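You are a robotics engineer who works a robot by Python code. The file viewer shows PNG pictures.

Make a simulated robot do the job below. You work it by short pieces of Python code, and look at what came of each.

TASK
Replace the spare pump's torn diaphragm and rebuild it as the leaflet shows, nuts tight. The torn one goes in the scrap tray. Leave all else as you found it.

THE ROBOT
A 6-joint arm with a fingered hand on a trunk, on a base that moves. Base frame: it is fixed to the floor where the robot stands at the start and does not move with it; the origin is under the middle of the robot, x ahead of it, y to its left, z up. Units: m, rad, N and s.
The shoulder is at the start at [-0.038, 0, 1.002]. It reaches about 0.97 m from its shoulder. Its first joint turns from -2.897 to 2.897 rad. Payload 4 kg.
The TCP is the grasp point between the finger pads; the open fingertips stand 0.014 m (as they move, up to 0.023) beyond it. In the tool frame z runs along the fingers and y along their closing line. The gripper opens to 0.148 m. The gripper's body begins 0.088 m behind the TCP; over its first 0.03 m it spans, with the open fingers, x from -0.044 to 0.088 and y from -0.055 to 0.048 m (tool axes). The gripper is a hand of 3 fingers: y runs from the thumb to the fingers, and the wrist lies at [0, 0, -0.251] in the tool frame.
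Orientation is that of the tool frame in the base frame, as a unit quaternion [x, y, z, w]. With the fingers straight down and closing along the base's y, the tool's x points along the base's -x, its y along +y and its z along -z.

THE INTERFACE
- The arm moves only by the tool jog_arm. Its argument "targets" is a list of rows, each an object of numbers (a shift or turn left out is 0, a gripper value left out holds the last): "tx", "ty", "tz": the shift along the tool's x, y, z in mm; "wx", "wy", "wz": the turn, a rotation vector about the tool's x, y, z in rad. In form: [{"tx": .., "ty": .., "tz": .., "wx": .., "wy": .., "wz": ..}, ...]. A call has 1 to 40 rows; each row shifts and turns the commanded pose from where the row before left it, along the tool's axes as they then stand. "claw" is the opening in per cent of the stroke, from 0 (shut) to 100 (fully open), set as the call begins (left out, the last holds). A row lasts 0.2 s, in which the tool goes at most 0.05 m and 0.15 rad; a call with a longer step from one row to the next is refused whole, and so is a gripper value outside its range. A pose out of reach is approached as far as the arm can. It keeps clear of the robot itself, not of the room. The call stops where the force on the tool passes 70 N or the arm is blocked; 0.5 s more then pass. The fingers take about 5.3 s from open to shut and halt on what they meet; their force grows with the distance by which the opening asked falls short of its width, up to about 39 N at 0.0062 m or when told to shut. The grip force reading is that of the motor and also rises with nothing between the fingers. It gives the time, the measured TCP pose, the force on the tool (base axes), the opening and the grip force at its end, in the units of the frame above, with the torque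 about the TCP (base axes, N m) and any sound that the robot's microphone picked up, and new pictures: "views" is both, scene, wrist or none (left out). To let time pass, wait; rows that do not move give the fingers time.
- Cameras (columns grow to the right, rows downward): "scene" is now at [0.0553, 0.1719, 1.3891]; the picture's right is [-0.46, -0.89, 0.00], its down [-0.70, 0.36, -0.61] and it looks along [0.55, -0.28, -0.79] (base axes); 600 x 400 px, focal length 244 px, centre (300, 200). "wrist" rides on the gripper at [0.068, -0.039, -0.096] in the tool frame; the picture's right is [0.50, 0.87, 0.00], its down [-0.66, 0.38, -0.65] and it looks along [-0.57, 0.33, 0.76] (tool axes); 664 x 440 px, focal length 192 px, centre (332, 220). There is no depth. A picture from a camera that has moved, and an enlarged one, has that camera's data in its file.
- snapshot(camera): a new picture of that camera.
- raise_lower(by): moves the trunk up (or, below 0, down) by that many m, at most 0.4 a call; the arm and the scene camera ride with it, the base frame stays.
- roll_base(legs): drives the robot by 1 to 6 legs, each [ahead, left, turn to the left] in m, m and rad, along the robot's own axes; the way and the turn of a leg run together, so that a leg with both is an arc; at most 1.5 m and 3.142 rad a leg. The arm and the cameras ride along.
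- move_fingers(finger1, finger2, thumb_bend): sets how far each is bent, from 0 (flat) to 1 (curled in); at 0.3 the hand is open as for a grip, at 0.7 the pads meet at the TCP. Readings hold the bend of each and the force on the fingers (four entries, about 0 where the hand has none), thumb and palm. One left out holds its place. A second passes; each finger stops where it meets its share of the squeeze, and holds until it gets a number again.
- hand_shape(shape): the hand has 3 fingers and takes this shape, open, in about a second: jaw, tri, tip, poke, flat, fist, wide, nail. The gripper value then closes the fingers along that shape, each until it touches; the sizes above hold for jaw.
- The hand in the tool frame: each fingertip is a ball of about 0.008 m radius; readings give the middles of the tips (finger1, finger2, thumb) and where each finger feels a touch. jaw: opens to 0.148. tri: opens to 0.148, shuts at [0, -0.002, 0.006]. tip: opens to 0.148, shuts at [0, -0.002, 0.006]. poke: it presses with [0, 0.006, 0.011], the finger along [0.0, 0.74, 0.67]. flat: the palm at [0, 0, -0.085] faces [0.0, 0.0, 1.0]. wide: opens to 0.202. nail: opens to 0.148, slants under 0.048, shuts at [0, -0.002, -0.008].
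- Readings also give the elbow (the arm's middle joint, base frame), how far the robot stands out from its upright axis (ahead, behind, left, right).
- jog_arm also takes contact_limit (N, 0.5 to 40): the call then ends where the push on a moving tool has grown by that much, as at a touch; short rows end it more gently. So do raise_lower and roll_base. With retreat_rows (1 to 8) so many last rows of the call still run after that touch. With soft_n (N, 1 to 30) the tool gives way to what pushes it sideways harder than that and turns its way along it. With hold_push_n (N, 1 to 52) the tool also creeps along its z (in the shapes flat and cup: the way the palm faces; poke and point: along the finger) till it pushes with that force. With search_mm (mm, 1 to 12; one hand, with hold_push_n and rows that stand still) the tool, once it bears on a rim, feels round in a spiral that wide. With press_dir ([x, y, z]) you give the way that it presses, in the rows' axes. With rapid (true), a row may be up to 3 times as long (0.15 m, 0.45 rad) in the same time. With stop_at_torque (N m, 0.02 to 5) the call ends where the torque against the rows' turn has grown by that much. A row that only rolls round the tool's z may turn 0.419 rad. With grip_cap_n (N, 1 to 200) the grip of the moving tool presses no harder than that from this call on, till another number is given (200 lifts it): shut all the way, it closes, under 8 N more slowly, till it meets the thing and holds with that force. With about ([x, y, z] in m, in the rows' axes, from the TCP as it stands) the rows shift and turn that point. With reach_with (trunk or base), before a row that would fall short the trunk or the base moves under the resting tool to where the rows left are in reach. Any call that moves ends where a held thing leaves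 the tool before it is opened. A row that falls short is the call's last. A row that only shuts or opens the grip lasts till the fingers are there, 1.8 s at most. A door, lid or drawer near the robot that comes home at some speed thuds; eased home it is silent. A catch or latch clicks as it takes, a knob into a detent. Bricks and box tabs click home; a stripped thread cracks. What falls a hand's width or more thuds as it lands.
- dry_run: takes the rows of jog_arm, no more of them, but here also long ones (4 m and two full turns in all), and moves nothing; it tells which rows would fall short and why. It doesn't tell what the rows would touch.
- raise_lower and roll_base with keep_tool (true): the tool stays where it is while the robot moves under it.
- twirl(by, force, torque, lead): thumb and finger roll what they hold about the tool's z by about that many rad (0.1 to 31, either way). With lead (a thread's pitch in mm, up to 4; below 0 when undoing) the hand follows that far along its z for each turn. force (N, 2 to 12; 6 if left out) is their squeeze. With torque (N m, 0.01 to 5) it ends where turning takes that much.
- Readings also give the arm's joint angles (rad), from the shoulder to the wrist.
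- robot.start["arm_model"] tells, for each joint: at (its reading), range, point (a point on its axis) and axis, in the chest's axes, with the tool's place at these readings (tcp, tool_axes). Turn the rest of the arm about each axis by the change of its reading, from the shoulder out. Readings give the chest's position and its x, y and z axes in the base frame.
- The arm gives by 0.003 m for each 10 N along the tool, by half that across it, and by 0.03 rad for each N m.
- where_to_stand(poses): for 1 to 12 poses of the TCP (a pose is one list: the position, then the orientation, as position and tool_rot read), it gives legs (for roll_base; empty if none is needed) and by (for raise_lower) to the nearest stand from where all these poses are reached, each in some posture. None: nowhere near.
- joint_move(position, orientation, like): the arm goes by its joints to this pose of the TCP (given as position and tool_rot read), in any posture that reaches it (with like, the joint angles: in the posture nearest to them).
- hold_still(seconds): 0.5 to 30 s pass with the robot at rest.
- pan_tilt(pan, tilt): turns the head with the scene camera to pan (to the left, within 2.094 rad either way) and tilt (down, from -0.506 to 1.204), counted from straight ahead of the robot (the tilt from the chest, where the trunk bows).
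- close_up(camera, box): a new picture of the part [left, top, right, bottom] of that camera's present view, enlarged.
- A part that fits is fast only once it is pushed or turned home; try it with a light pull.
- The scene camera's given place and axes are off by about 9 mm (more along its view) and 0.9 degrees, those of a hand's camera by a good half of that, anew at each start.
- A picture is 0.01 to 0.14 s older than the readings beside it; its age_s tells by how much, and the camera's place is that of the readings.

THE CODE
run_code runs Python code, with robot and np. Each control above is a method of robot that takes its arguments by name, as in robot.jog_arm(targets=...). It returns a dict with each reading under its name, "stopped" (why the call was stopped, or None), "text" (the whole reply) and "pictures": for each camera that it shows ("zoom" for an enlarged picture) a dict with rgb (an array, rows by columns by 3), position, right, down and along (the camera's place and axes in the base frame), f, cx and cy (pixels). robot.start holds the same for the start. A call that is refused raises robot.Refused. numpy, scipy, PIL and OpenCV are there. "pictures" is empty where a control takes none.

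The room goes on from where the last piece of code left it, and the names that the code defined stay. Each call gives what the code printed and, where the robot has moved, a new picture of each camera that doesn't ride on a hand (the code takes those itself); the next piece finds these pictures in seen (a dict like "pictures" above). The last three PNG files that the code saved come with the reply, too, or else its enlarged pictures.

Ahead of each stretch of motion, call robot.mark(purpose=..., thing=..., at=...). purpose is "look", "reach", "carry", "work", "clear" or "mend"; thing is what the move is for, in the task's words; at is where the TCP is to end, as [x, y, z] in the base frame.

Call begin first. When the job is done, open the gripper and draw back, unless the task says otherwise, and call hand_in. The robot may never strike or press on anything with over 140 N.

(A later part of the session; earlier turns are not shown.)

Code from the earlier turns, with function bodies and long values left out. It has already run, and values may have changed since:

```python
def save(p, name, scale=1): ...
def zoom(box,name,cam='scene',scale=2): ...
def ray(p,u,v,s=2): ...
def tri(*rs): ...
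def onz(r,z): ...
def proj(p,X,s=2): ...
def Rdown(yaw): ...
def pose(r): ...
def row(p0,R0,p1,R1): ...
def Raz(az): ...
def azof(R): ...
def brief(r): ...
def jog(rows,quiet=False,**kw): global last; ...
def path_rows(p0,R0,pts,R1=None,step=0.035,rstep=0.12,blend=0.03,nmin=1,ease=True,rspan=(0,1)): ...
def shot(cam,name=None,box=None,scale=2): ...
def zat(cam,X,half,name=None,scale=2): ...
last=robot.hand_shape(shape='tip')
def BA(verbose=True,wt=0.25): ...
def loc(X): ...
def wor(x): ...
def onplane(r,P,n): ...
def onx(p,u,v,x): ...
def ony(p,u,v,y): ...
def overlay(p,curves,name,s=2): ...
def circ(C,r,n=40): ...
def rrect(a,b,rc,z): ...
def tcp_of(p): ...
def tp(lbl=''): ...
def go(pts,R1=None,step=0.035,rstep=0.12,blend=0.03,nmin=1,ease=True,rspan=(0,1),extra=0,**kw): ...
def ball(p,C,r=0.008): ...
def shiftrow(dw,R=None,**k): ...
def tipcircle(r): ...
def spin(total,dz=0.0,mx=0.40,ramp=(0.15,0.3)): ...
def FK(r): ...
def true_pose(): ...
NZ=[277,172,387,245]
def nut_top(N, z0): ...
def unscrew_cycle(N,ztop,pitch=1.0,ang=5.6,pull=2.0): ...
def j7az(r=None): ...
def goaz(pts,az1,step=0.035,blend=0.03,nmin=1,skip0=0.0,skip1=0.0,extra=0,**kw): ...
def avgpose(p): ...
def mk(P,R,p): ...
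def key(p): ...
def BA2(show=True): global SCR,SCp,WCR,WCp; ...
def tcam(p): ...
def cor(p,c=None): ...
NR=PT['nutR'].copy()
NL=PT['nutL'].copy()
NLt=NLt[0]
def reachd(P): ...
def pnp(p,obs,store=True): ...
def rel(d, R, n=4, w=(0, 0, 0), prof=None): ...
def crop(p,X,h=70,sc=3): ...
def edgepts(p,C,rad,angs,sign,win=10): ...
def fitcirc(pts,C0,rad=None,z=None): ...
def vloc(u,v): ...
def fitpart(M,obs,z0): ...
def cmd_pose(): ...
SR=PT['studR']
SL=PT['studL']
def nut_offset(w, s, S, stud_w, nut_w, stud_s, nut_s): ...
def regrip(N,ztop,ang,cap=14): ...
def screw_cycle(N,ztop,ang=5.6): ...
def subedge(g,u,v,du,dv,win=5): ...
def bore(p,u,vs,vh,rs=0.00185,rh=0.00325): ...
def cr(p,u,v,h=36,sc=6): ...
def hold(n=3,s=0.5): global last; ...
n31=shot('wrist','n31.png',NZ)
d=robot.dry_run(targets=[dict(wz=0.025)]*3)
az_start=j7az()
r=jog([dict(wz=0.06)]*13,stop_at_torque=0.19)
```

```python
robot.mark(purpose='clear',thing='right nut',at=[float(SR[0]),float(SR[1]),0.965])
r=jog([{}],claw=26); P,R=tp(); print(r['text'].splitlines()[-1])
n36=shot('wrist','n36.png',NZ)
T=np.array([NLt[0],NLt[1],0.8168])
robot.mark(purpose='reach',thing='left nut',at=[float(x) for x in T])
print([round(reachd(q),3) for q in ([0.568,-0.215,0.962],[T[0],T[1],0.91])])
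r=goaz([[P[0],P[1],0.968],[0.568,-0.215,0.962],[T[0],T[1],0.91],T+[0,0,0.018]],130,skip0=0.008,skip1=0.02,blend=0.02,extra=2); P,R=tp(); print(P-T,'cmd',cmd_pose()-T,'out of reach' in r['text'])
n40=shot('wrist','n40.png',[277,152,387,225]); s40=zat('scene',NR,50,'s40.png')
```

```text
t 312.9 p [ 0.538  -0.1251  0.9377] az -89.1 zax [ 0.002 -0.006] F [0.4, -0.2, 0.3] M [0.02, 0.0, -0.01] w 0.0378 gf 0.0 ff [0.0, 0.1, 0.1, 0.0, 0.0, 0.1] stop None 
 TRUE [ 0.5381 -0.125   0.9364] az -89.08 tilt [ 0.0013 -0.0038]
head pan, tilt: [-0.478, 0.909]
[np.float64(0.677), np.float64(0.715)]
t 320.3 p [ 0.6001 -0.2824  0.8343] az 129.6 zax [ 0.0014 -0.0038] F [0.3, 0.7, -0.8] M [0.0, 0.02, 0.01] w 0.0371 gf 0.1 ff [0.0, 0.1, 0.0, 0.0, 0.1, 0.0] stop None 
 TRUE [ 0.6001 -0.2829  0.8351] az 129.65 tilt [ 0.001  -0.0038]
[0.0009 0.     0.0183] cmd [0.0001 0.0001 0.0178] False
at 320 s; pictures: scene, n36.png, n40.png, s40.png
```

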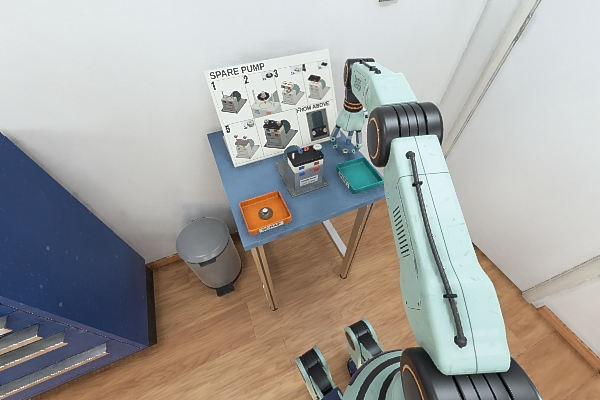

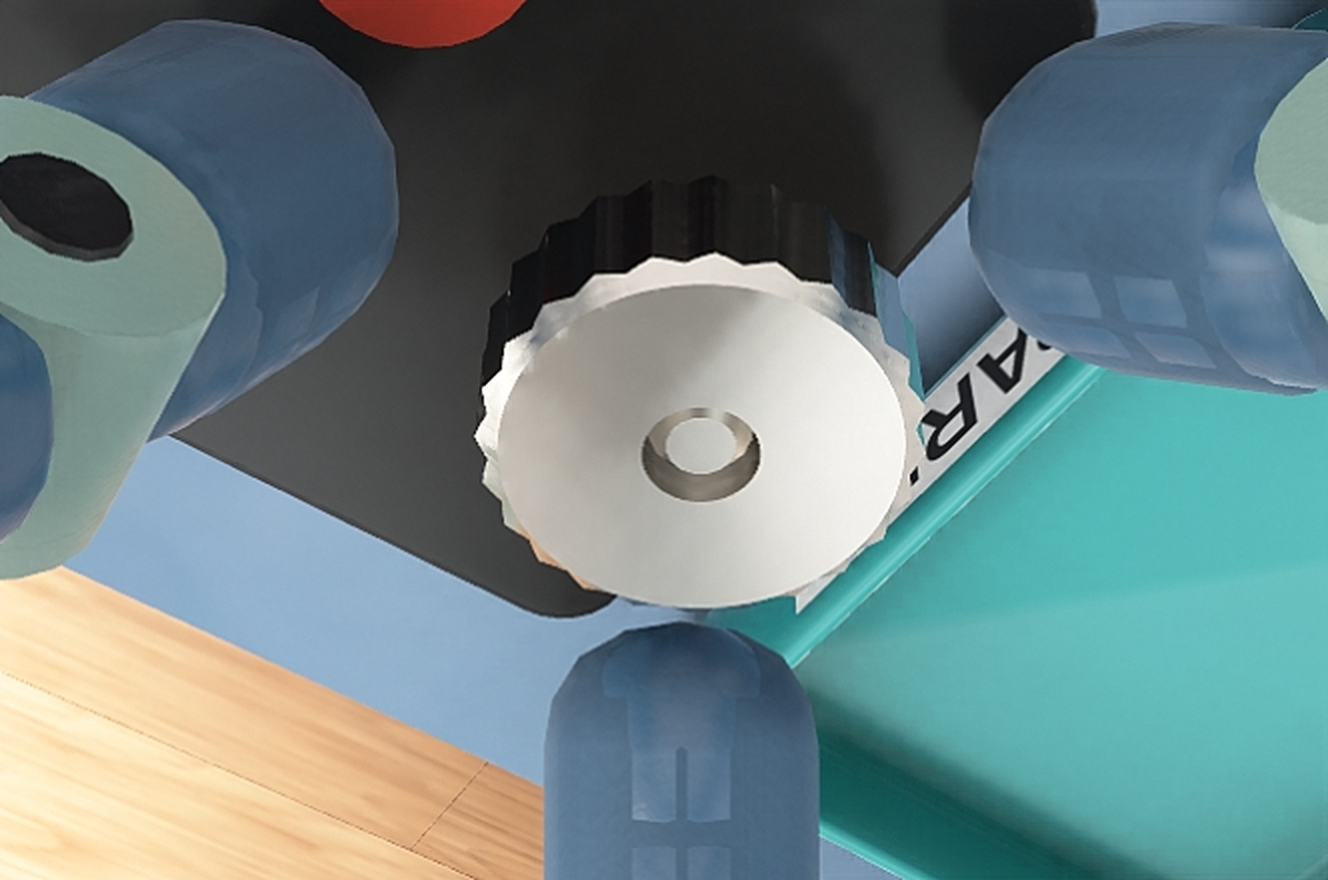

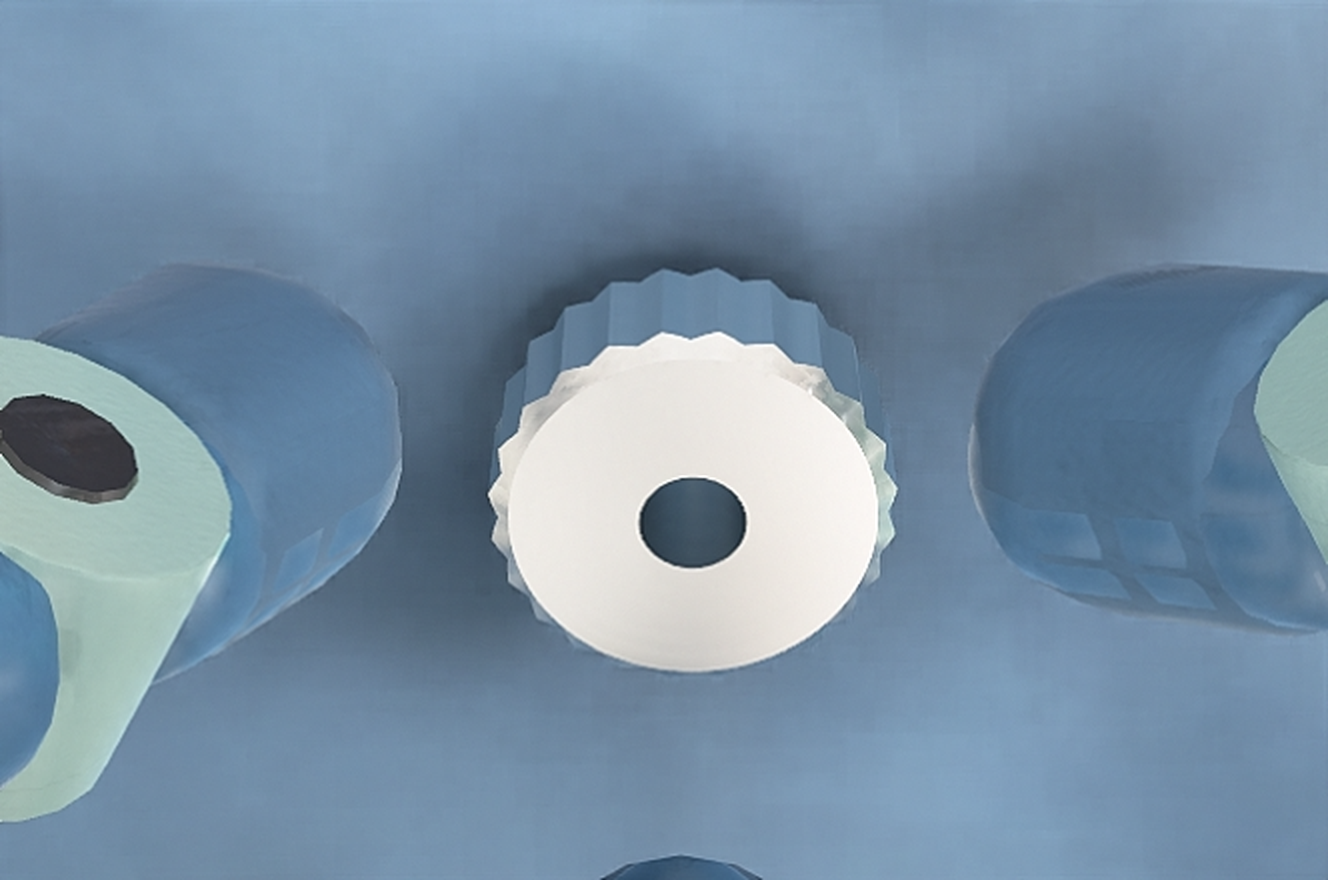

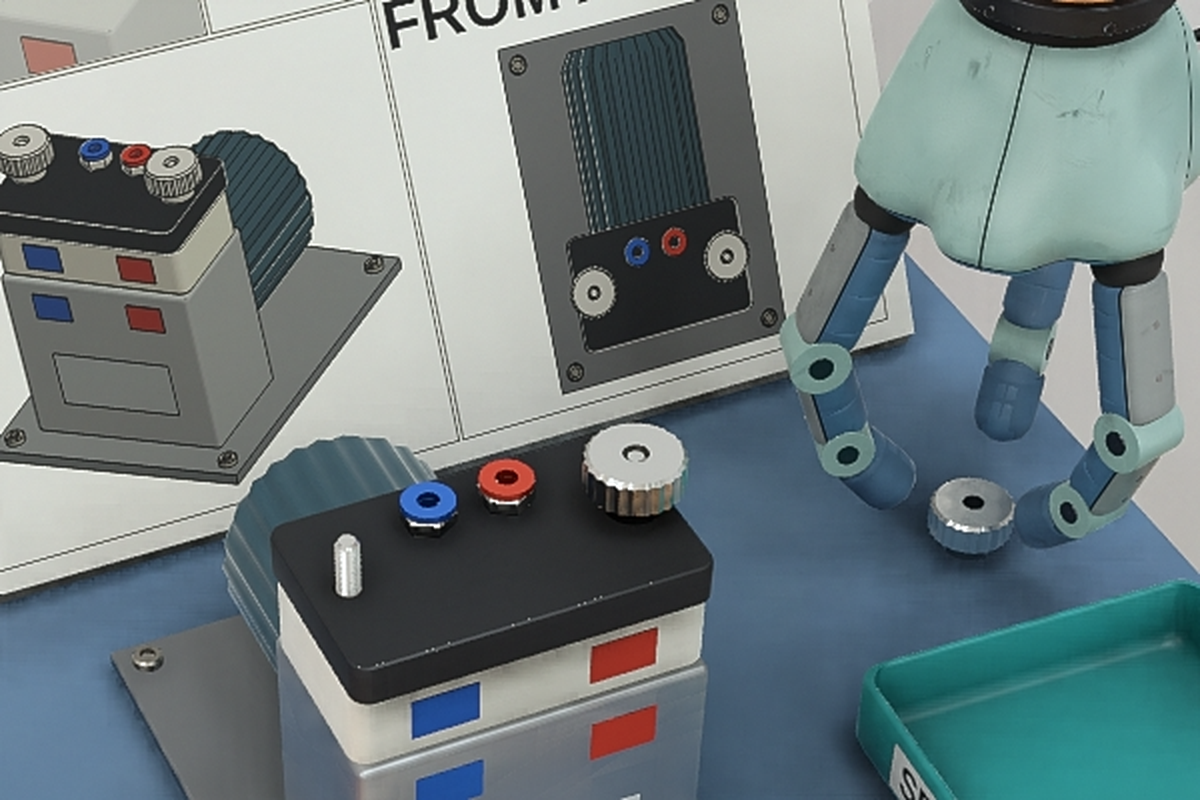

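```python
P,R=true_pose(); print(P,T,azof(R))
jog(rel(T-P,R,4),contact_limit=4)
print(tp())
shot('wrist','w1.png',NZ)
```

```text
[ 0.6001 -0.2829  0.8351] [ 0.5992 -0.283   0.8168] 129.6450366286412
t 321.5 p [ 0.5966 -0.2828  0.816 ] az 129.6 zax [-0.0012 -0.0026] F [0.1, -0.6, -1.1] M [-0.01, -0.04, -0.03] w 0.0371 gf 0.2 ff [0.1, 0.0, 0.1, 0.0, 0.0, 0.0] stop None 
 TRUE [ 0.5968 -0.2832  0.8161] az 129.65 tilt [-0.0012 -0.0032]
(array([ 0.5968, -0.2832,  0.8161]), Rotation.from_matrix(array([[-0.7699, -0.6381, -0.0012],
                            [-0.6381,  0.7699, -0.0032],
                            [ 0.003 , -0.0017, -1.    ]])))
at 321 s; pictures: scene, w1.png
```

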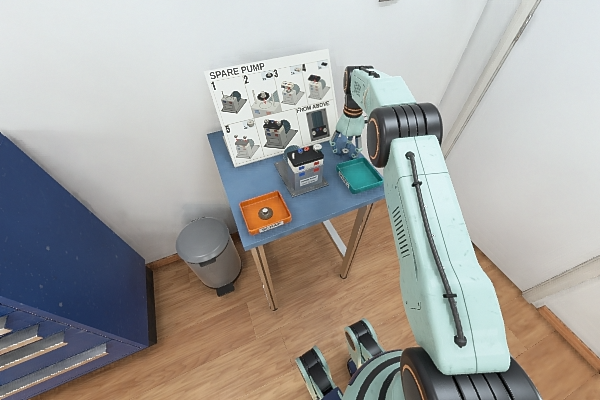

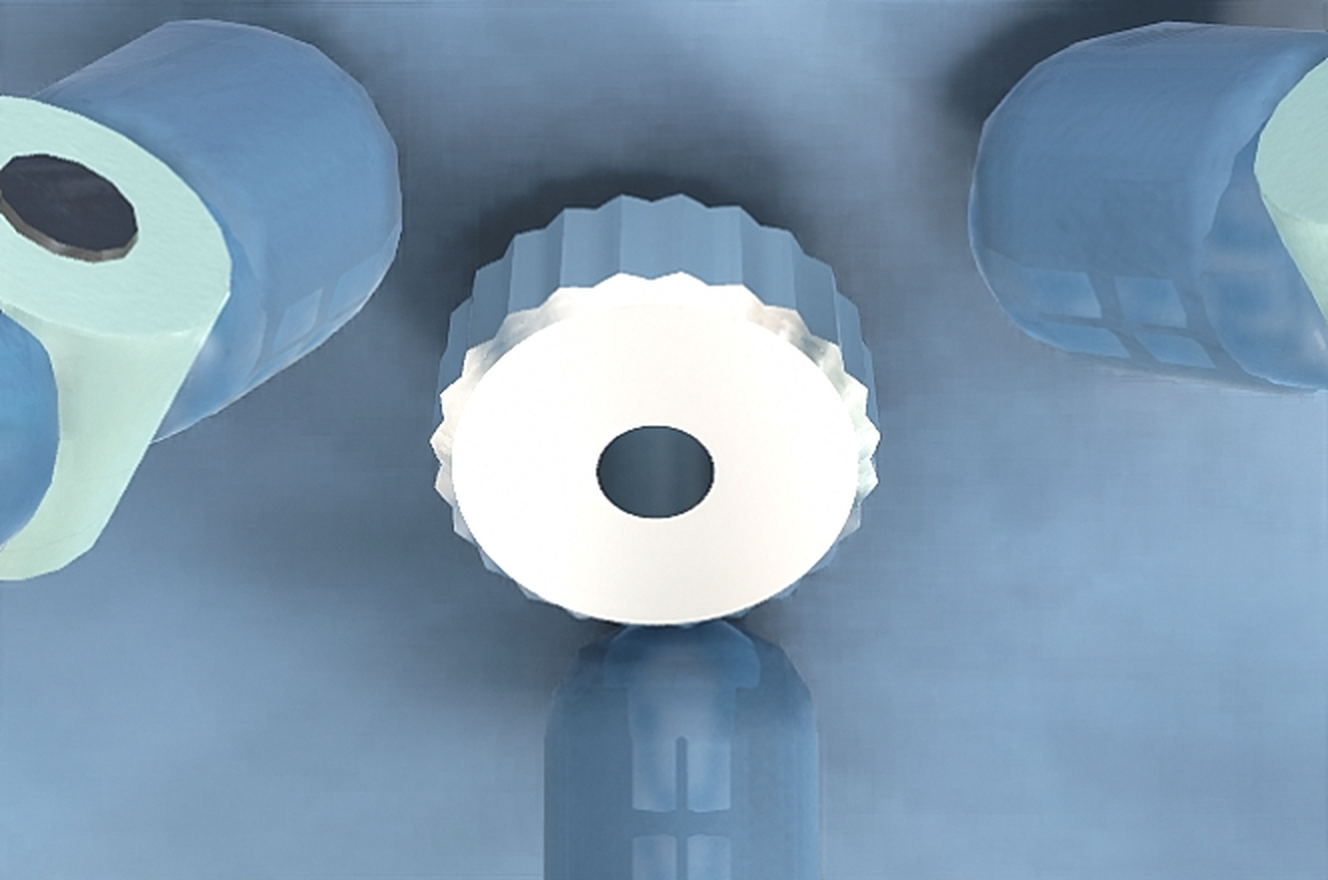

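```python
P,R=true_pose(); e=(T-P)*1000; print(e)
jog([shiftrow(e*0.75),{},{}],claw=0,grip_cap_n=14)
print(tp(), last['fingertips'], last['joint angles'] if 'joint angles' in last else '')
shot('wrist','w1.png',NZ)
```

```text
[2.3904 0.1894 0.7439]
t 322.5 p [ 0.6008 -0.2814  0.8176] az 129.6 zax [ 0.0014 -0.0038] F [0.1, 0.1, 0.2] M [-0.02, -0.02, -0.01] w 0.0184 gf 14.1 ff [4.1, 4.1, 0.0, 0.0, 3.8, 0.0] stop None 
 TRUE [ 0.5998 -0.2827  0.8178] az 129.65 tilt [ 0.0002 -0.0038]
(array([ 0.5998, -0.2827,  0.8178]), Rotation.from_matrix(array([[-0.77  , -0.6381,  0.0002],
                            [-0.6381,  0.77  , -0.0038],
                            [ 0.0023, -0.003 , -1.    ]]))) [[0.0168, 0.0088, 0.0059], [-0.0154, 0.0089, 0.0067], [-0.0003, -0.0179, 0.0058]] [0.431, 0.949, 0.0, 0.723, 0.082, 1.29, -2.709]
at 322 s; pictures: scene, w1.png
```

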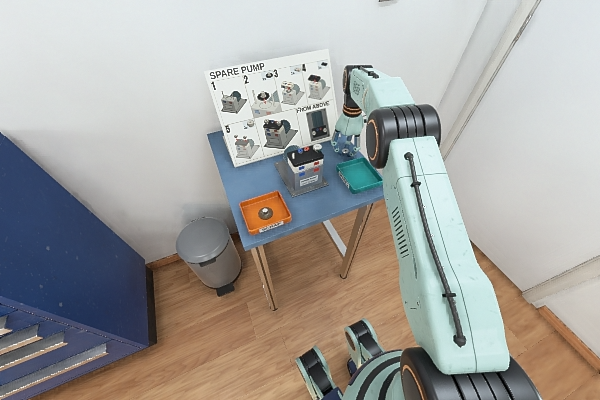

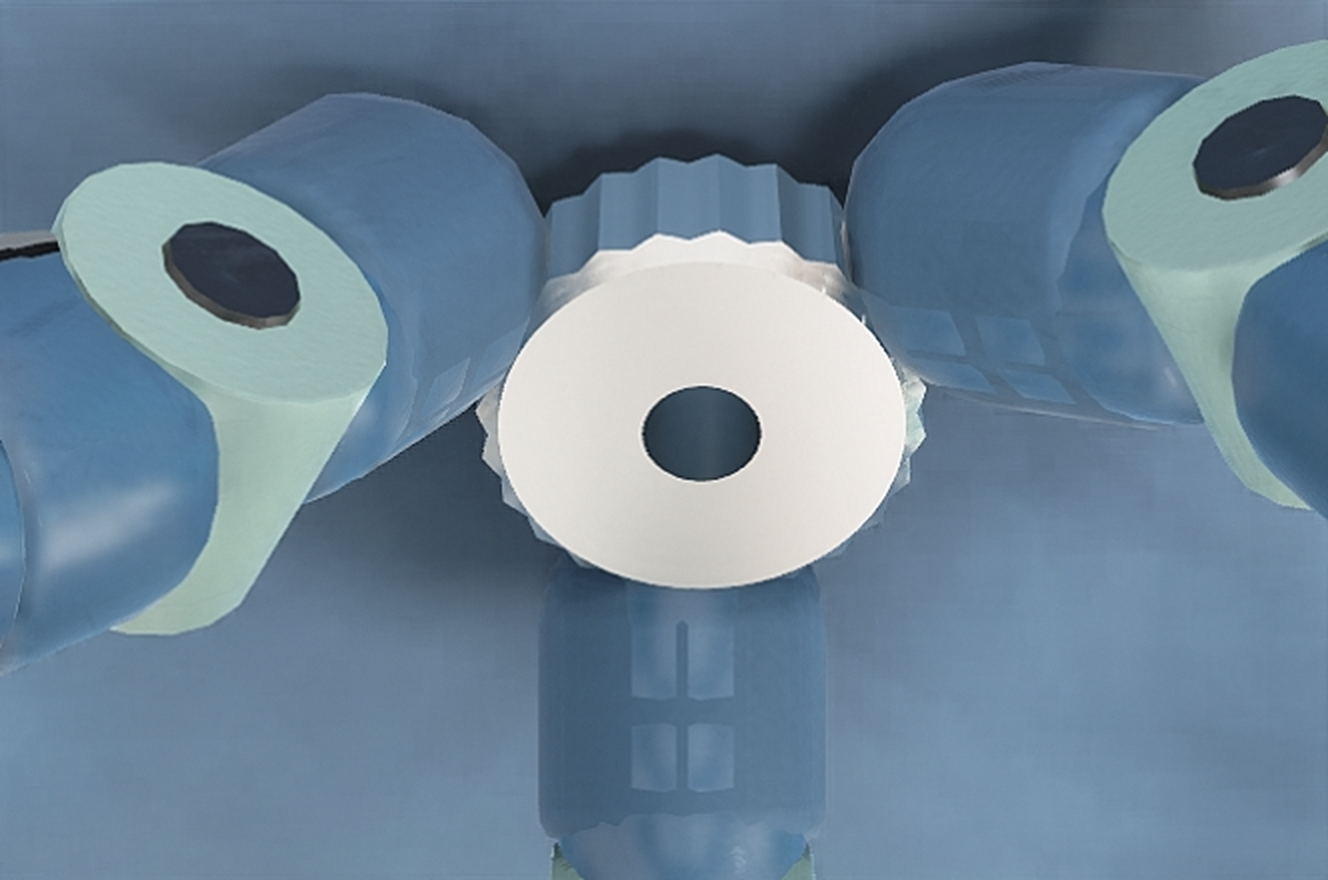

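```python
robot.mark(purpose='carry',thing='left nut',at=[float(SL[0]),float(SL[1]),0.9395])
P0,R=true_pose()
pts=[[P0[0],P0[1],0.91],[0.568,-0.215,0.97],[SL[0],SL[1],0.978],[SL[0],SL[1],0.9565]]
print([round(reachd(np.array(q)),3) for q in pts], SL, SR)
goaz(pts,151,extra=3,skip0=0.02)
print(tp(), last['fingertips'], last['joint angles'])
w=shot('wrist','w1.png',[222,100,442,246]); s=zat('scene',NL,50,'s1.png')
```

```text
[np.float64(0.716), np.float64(0.679), np.float64(0.626), np.float64(0.619)] [ 0.5435 -0.05    0.9336] [ 0.5392 -0.1256  0.9336]
t 326.0 p [ 0.5449 -0.0488  0.9545] az 151.2 zax [ 0.0027 -0.0007] F [-0.4, -0.1, -0.9] M [0.0, -0.04, 0.01] w 0.0196 gf 14.0 ff [12.5, 12.6, 0.1, 0.0, 12.7, 0.0] stop None 
 TRUE [ 0.5456 -0.0497  0.9554] az 151.09 tilt [ 0.004  -0.0006]
(array([ 0.5456, -0.0497,  0.9554]), Rotation.from_matrix(array([[-0.4835, -0.8753,  0.004 ],
                            [-0.8753,  0.4835, -0.0006],
                            [-0.0014, -0.0038, -1.    ]]))) [[0.0157, 0.0095, 0.0054], [-0.0139, 0.0081, 0.0048], [0.0, -0.0168, 0.0061]] [0.094, 0.417, 0.0, 1.299, 0.019, 1.225, -2.735]
at 326 s; pictures: scene, w1.png, s1.png
```

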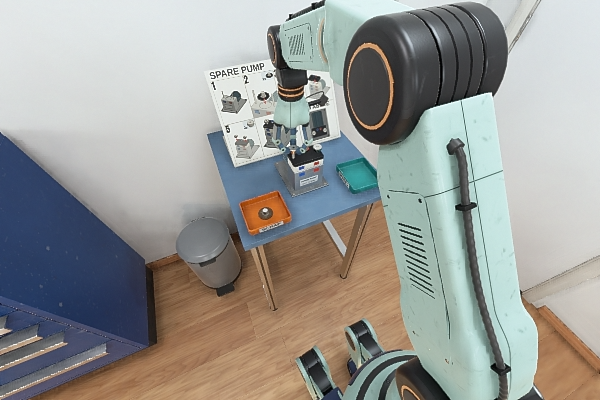

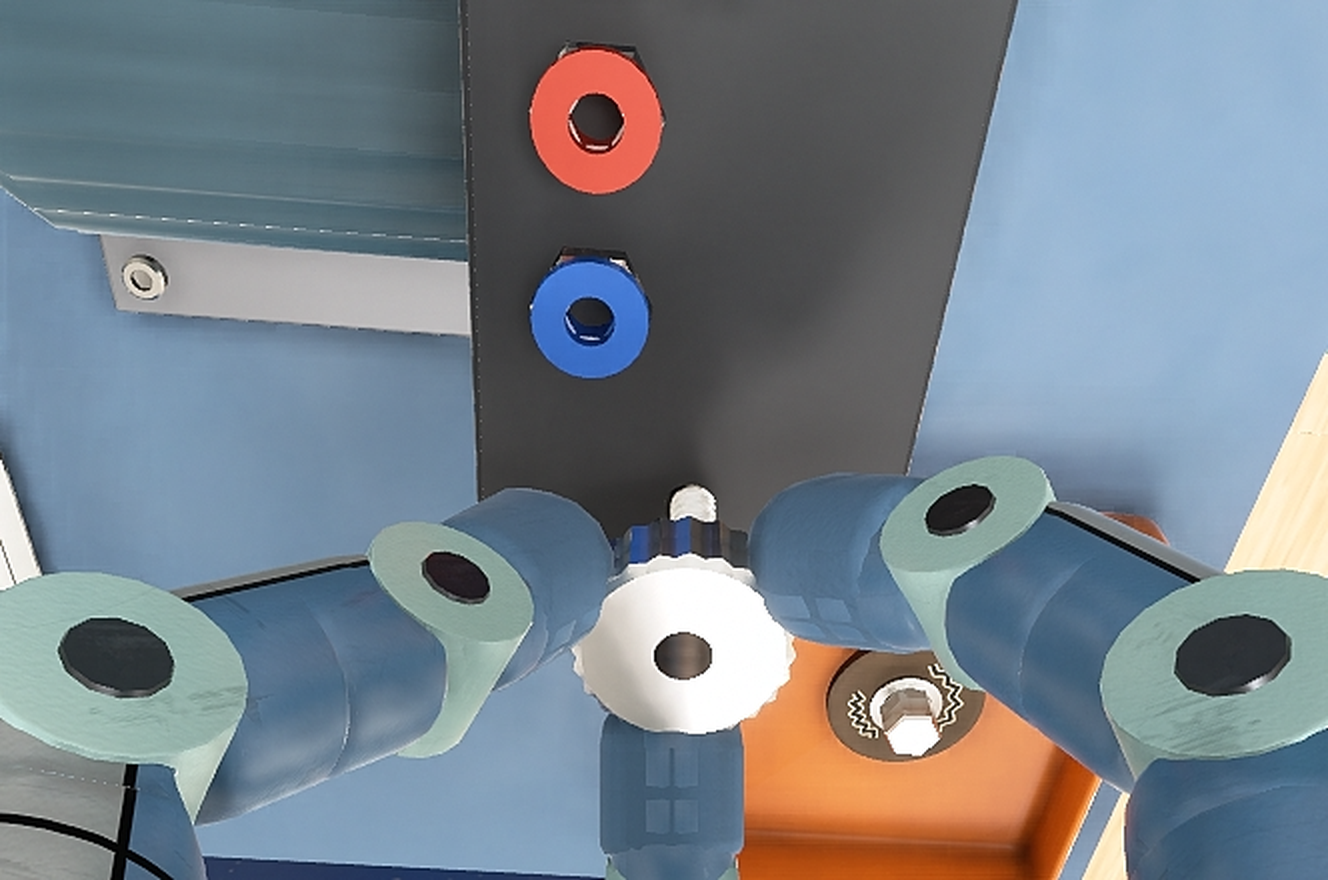

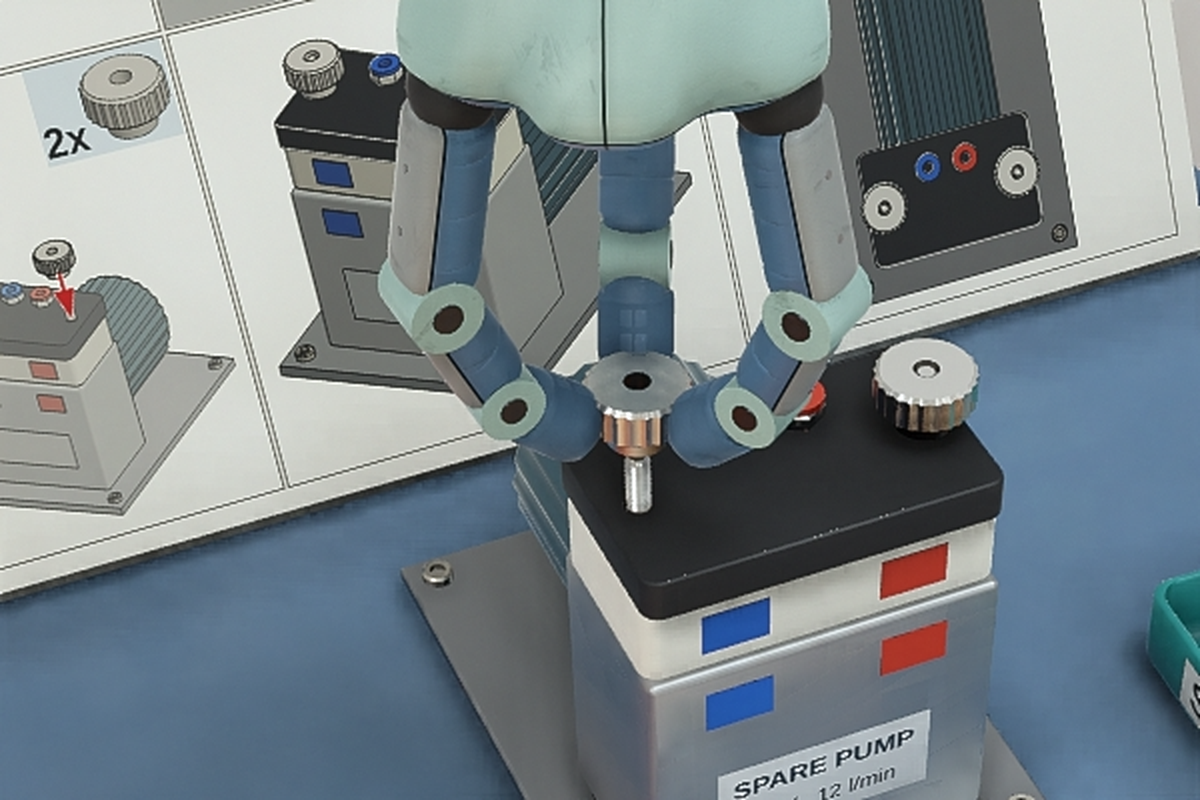

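```python
print('scene proj foot',proj(cor(s),[SL[0],SL[1],0.9187]),'tip',proj(cor(s),SL),'right tip',proj(cor(s),SR))
foot_s=np.array([638,505]); tip_s=proj(cor(s),SL)-(proj(cor(s),[SL[0],SL[1],0.9187])-foot_s); print(tip_s)
off=nut_offset(w,s,SL,np.array([692,506]),[683,655],tip_s,[636,381])
P,R=tp(); print((P-SL)*1000)
```

```text
scene proj foot [639.7443 504.369 ] tip [638.1837 456.381 ] right tip [926.3513 371.891 ]
[636.4394 457.012 ]
pixel bias [-2.101  -3.4291] [ 1.7443 -0.631 ]
nut top - stud tip [ 1.6742 -1.4855 20.6509] [0.2, 0.2]
 TRUE [ 0.5456 -0.0497  0.9554] az 151.09 tilt [ 0.004  -0.0006]
[ 2.1055  0.242  21.8505]
at 326 s; pictures: none, as the robot has not moved
```

```python
from PIL import Image
acc=np.mean([np.asarray(zat('scene',NL,50)['rgb'],float) for i in range(4)],0)
im=Image.fromarray(acc.astype('uint8')).crop((278,165,358,265)).resize((960,1200),Image.BICUBIC); im.save('c1.png')
g=acc.mean(2)
for v in (189,190,191,232,238,244,250):
    print(v,np.round(g[v,306:331]).astype(int))
```

```text
189 [128 129 126 124 128 123  28  12  16  17  17  17  18  19  18  15  14  12  14  81 130 122 120 123 128]
190 [126 124 124 125 132  66  12  17  16  16  17  16  18  19  18  16  15  15  10  43 138 124 121 124 126]
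191 [126 128 126 125 132  81  14  15  16  16  17  16  17  19  18  15  13  13  12  70 138 125 123 126 126]
232 [ 27  27  28  27  25  25 104 146 126 133 149 144 224 197 249 115  92 109 147  36  27  33  32  33  34]
238 [ 28  28  26  27  24  18  77 176 165 179 254 245 156 149 168 159 141 152 186  82  23  31  33  34  35]
244 [ 30  29  27  27  26  17  41 180 164 169 243 254 190 164 180 165 150 152 191 109  26  29  32  33  33]
250 [ 33  33  32  30  30  24  18 118 165 155 208 253 199 156 178 185 146 156 188 128  28  27  30  31  32]
at 326 s; pictures: c1.png
```

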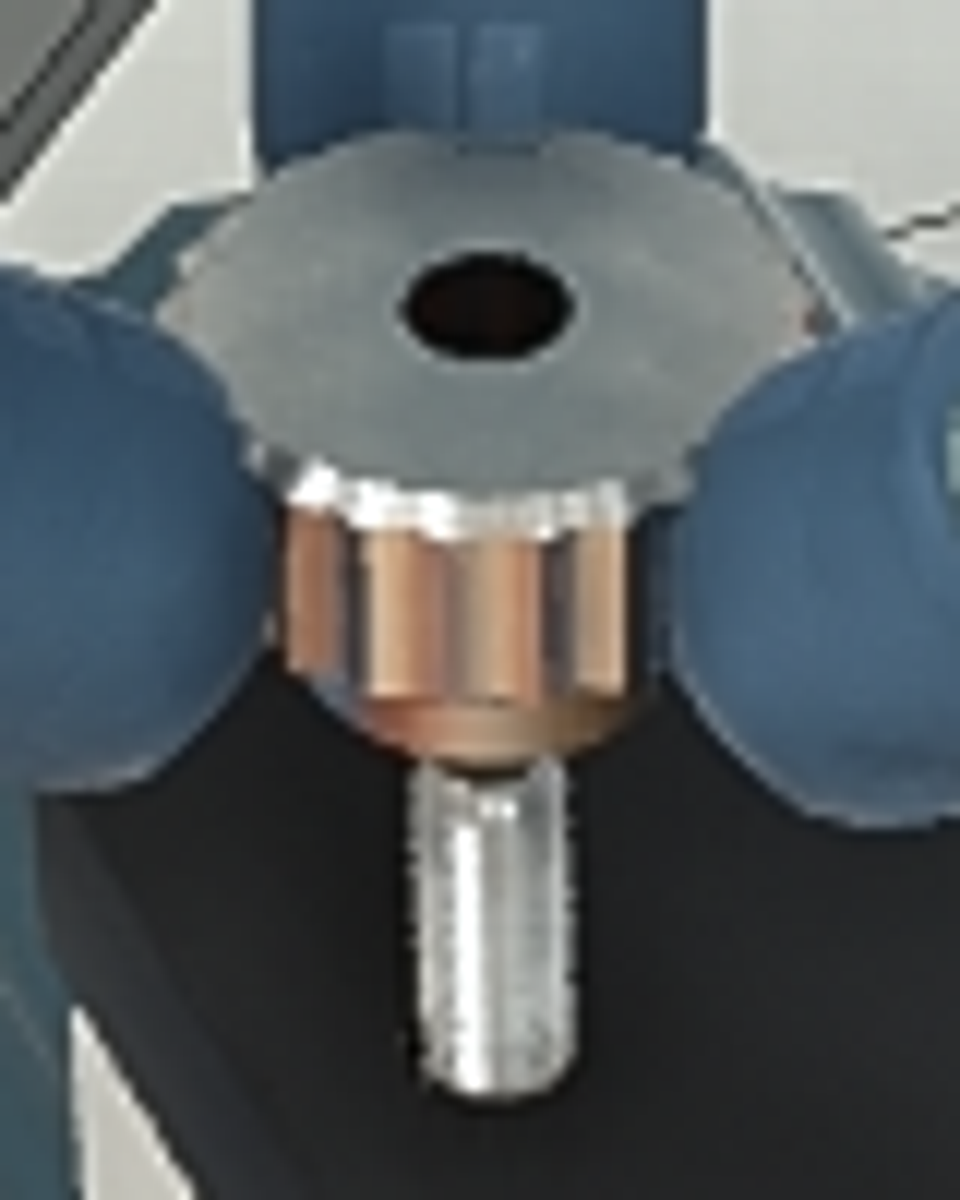

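```python
P1,R=true_pose()
jog([shiftrow(np.array([-0.75,0.6,-1.2]))]*2+[{}],contact_limit=4)
P,R=tp(); print((P-P1)*1000,(P-SL)*1000)
w=shot('wrist','w1.png',[222,100,442,246]); s=zat('scene',NL,50,'s1.png')
g=np.mean([np.asarray(zat('scene',NL,50)['rgb'],float) for i in range(3)],0).mean(2)
for v in (193,194,195,196,238,244,250):
    print(v,np.round(g[v,306:331]).astype(int))
```

```text
t 326.8 p [ 0.5439 -0.0487  0.9537] az 151.2 zax [ 0.0027 -0.0007] F [0.6, -0.5, -0.5] M [0.01, -0.01, 0.0] w 0.0196 gf 13.8 ff [12.6, 12.7, 0.1, 0.1, 12.8, 0.0] stop None 
 TRUE [ 0.543  -0.049   0.9531] az 151.09 tilt [ 0.0028 -0.0006]
[-2.6212  0.7205 -2.2721] [-0.5157  0.9625 19.5784]
193 [132 134 132 128 127 124 121 115 121 128 127 134 135 134 135 129 129 117 114 125 127 130 132 133 136]
194 [134 130 130 130 128 126 124 127 131  99  65  56  30  54  52  50 118 134 118 128 127 129 130 136 141]
195 [135 129 128 127 124 122 133  77  31  21  18  15   9   9   5   3  24  54 123 129 121 124 128 134 135]
196 [131 129 127 122 122 133  81  20  13  21  22  20  17  12  11  11   7   3  40 141 127 121 122 130 131]
238 [ 25  24  24  24  21  15  64 152 144 105 143 142  88  80  91  94  95 120 154  69  23  29  32  32  32]
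244 [ 26  26  26  25  23  15  37 166 143 127 180 221 152 138 145 128 123 129 178 102  25  28  31  30  31]
250 [ 29  29  28  26  26  20  18 115 161 141 165 247 165 135 157 169 138 152 185 127  29  27  30  30  32]
at 327 s; pictures: scene, w1.png, s1.png
```

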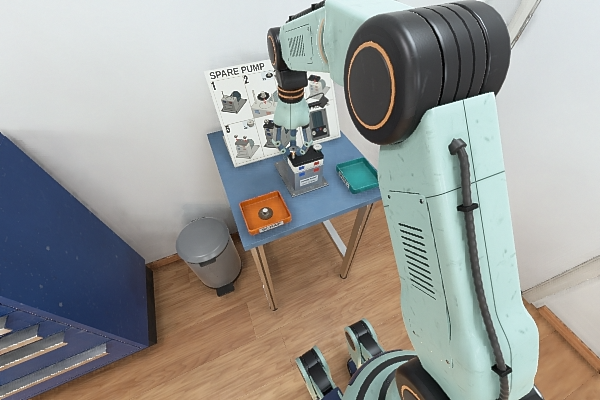

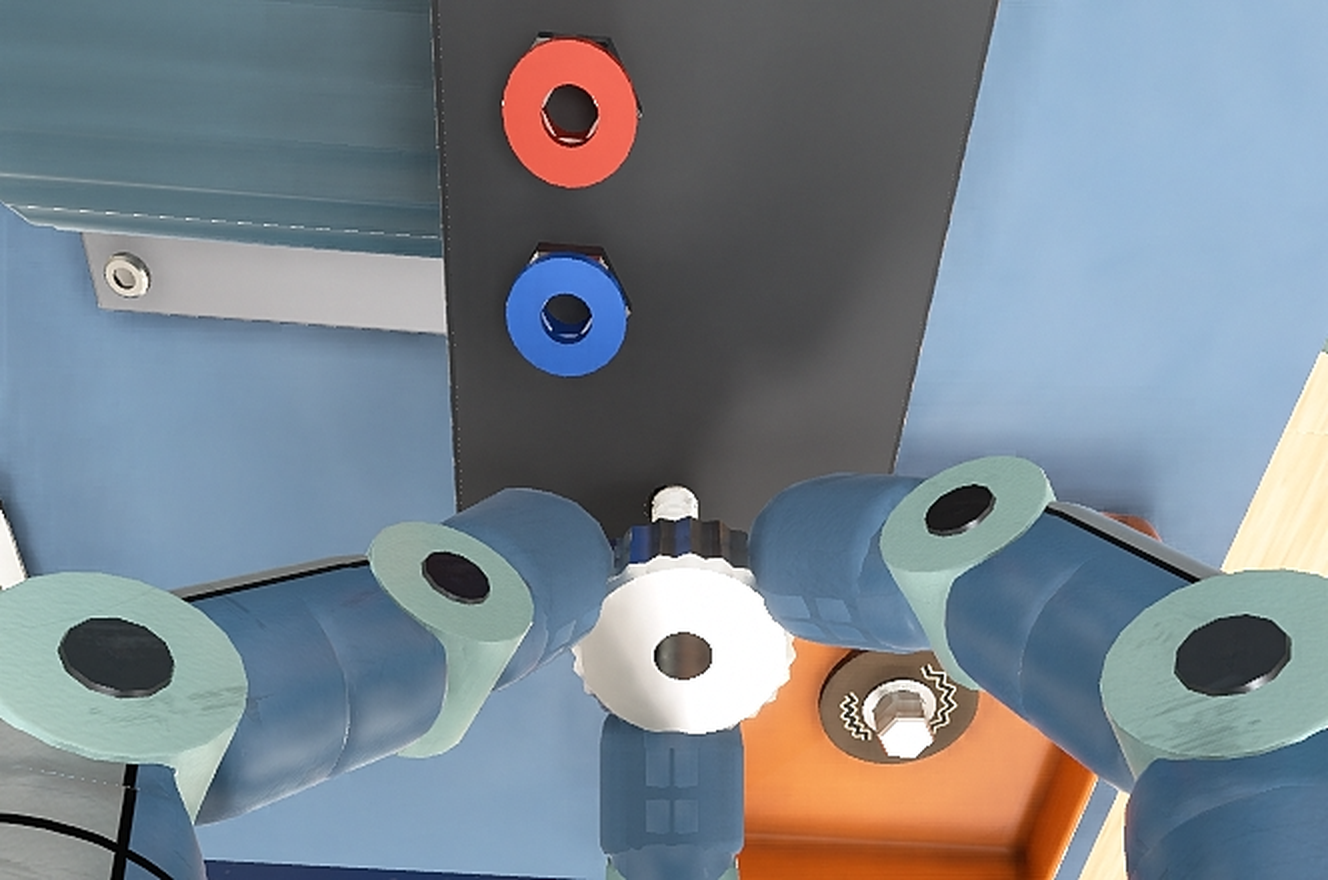

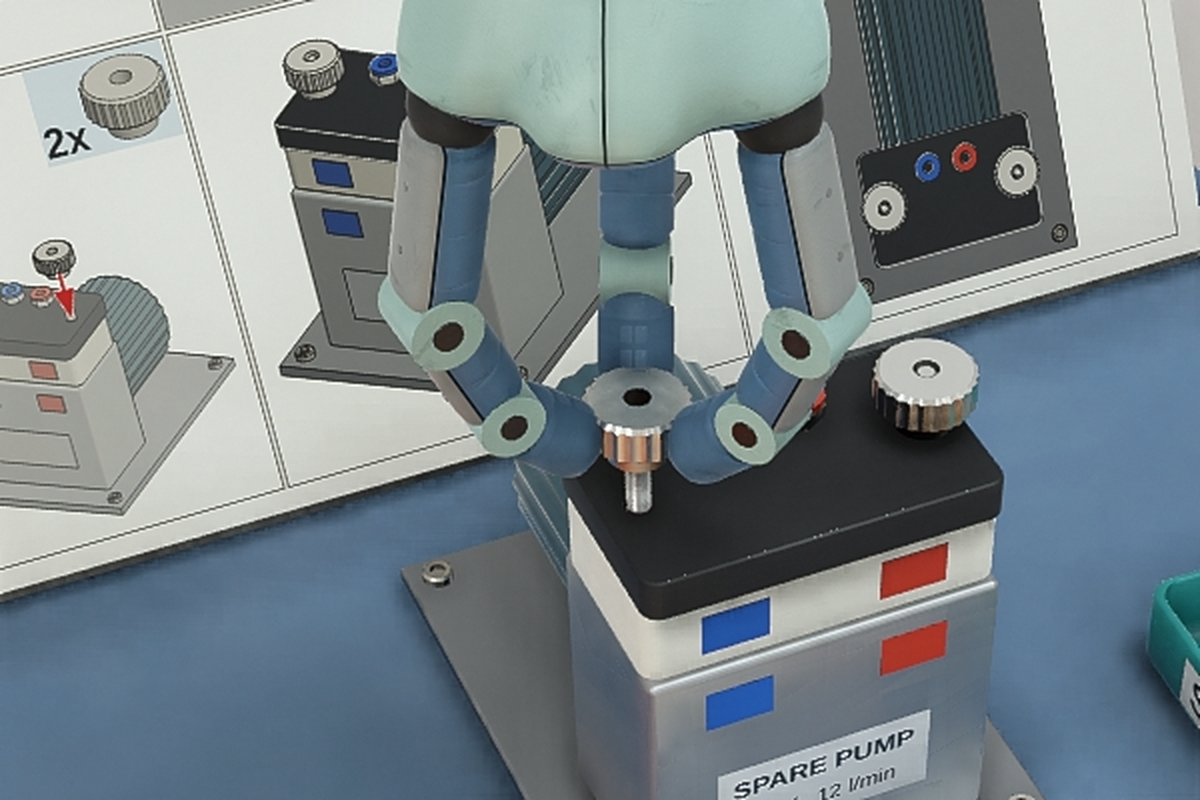

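```python
jog([shiftrow(np.array([0.5,0.3,-1.0]))]+[dict(tz=1.5)]*10,contact_limit=4)
P,R=tp(); print((P-SL)*1000, last['fingertips'])
w=shot('wrist','w1.png',NZ); s=zat('scene',NL,50,'s1.png')
```

```text
t 329.4 p [ 0.5453 -0.0478  0.9408] az 151.2 zax [ 0.0038 -0.0024] F [2.7, -1.2, -1.1] M [-0.03, -0.02, 0.04] w 0.0196 gf 14.0 ff [12.1, 11.9, 0.0, 0.1, 15.6, 0.0] stop stopped in row 10: the force on the tool changed by as much as was asked; the commanded pose now lies on the row's line, as far along as the tool got 
 TRUE [ 0.5437 -0.0489  0.94  ] az 151.11 tilt [ 0.0036 -0.0018]
[0.2624 1.0436 6.459 ] [[0.0168, 0.0078, 0.0055], [-0.0143, 0.0068, 0.0048], [0.0, -0.0168, 0.0061]]
at 329 s; pictures: scene, w1.png, s1.png
```

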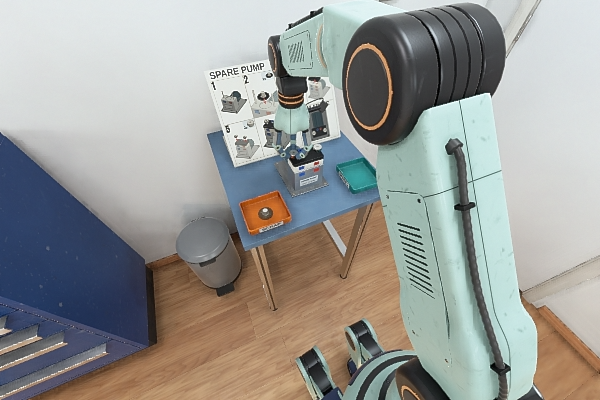

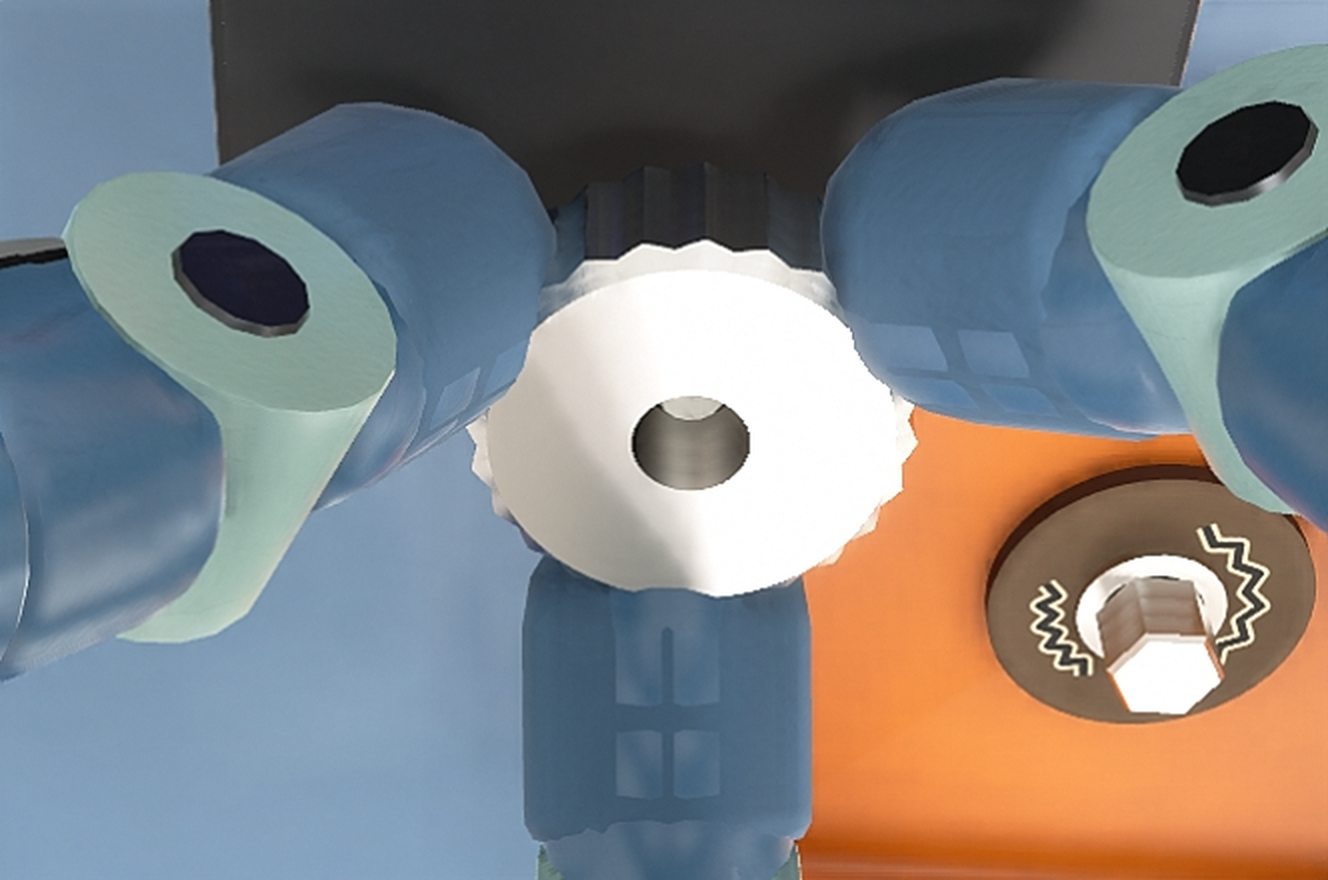

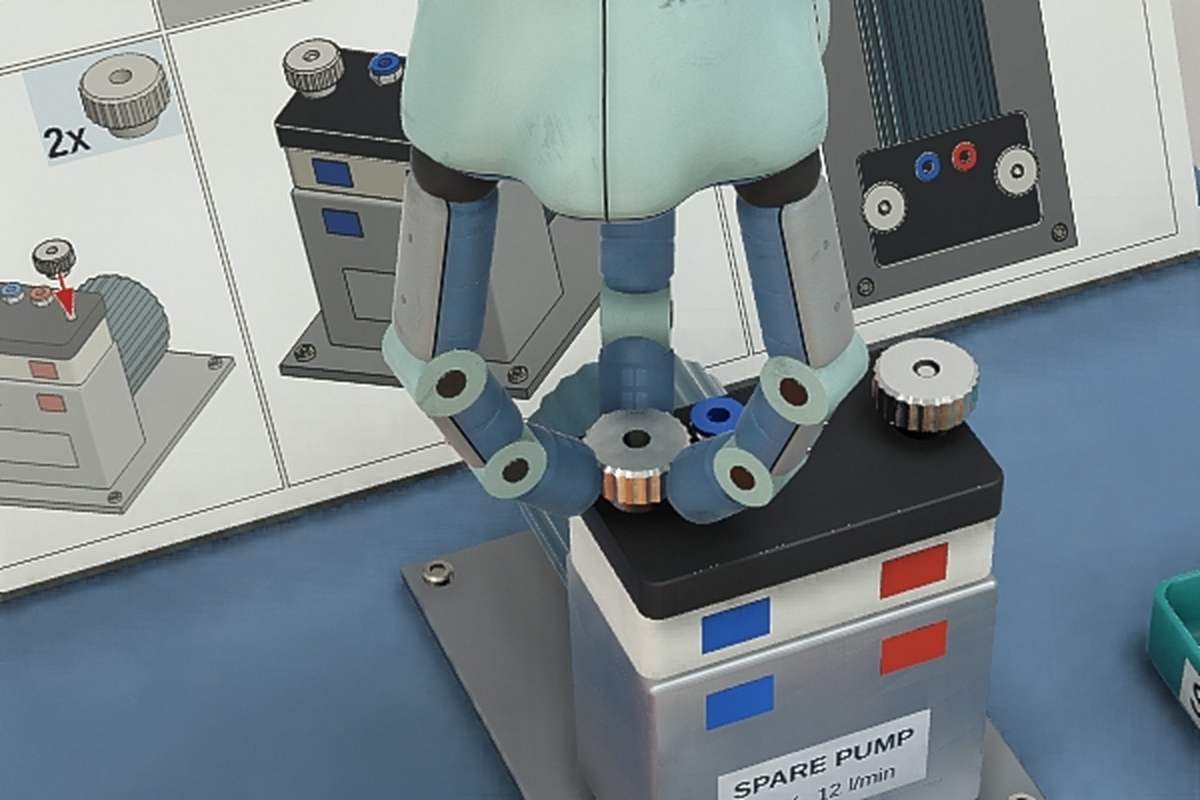

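```python
print(bore(w,692,420,490))
robot.mark(purpose='work',thing='left nut',at=[float(SL[0]),float(SL[1]),0.9365])
rows=spin(5.6,dz=0.9); rows[0]['tz']+=0.8
sh=shiftrow(np.array([0.2,-0.7,0.0])); rows[0]['tx']=sh.get('tx',0); rows[0]['ty']=sh.get('ty',0); rows[0]['wz']=0.145
jog(rows,stop_at_torque=0.3)
P,R=tp(); print((P-SL)*1000, last['fingertips'],last['joint angles'],last.get('sound'))
w=shot('wrist','w1.png',NZ)
```

```text
(np.float64(70.04), np.float64(4.797))
t 333.0 p [ 0.5442 -0.0484  0.9382] az -169.7 zax [0.0056 0.0005] F [3.2, 2.3, 3.0] M [0.01, -0.05, -0.02] w 0.0201 gf 14.2 ff [12.3, 12.5, 0.0, 0.0, 15.8, 0.1] stop None 
 TRUE [ 0.5431 -0.0498  0.9383] az -169.73 tilt [0.0032 0.0005]
[-0.3311  0.1482  4.6979] [[0.0169, 0.0088, 0.0054], [-0.0151, 0.0082, 0.0055], [0.0, -0.0169, 0.0053]] [0.093, 0.424, 0.0, 1.339, 0.021, 1.182, 2.864] None
at 333 s; pictures: scene, w1.png
```

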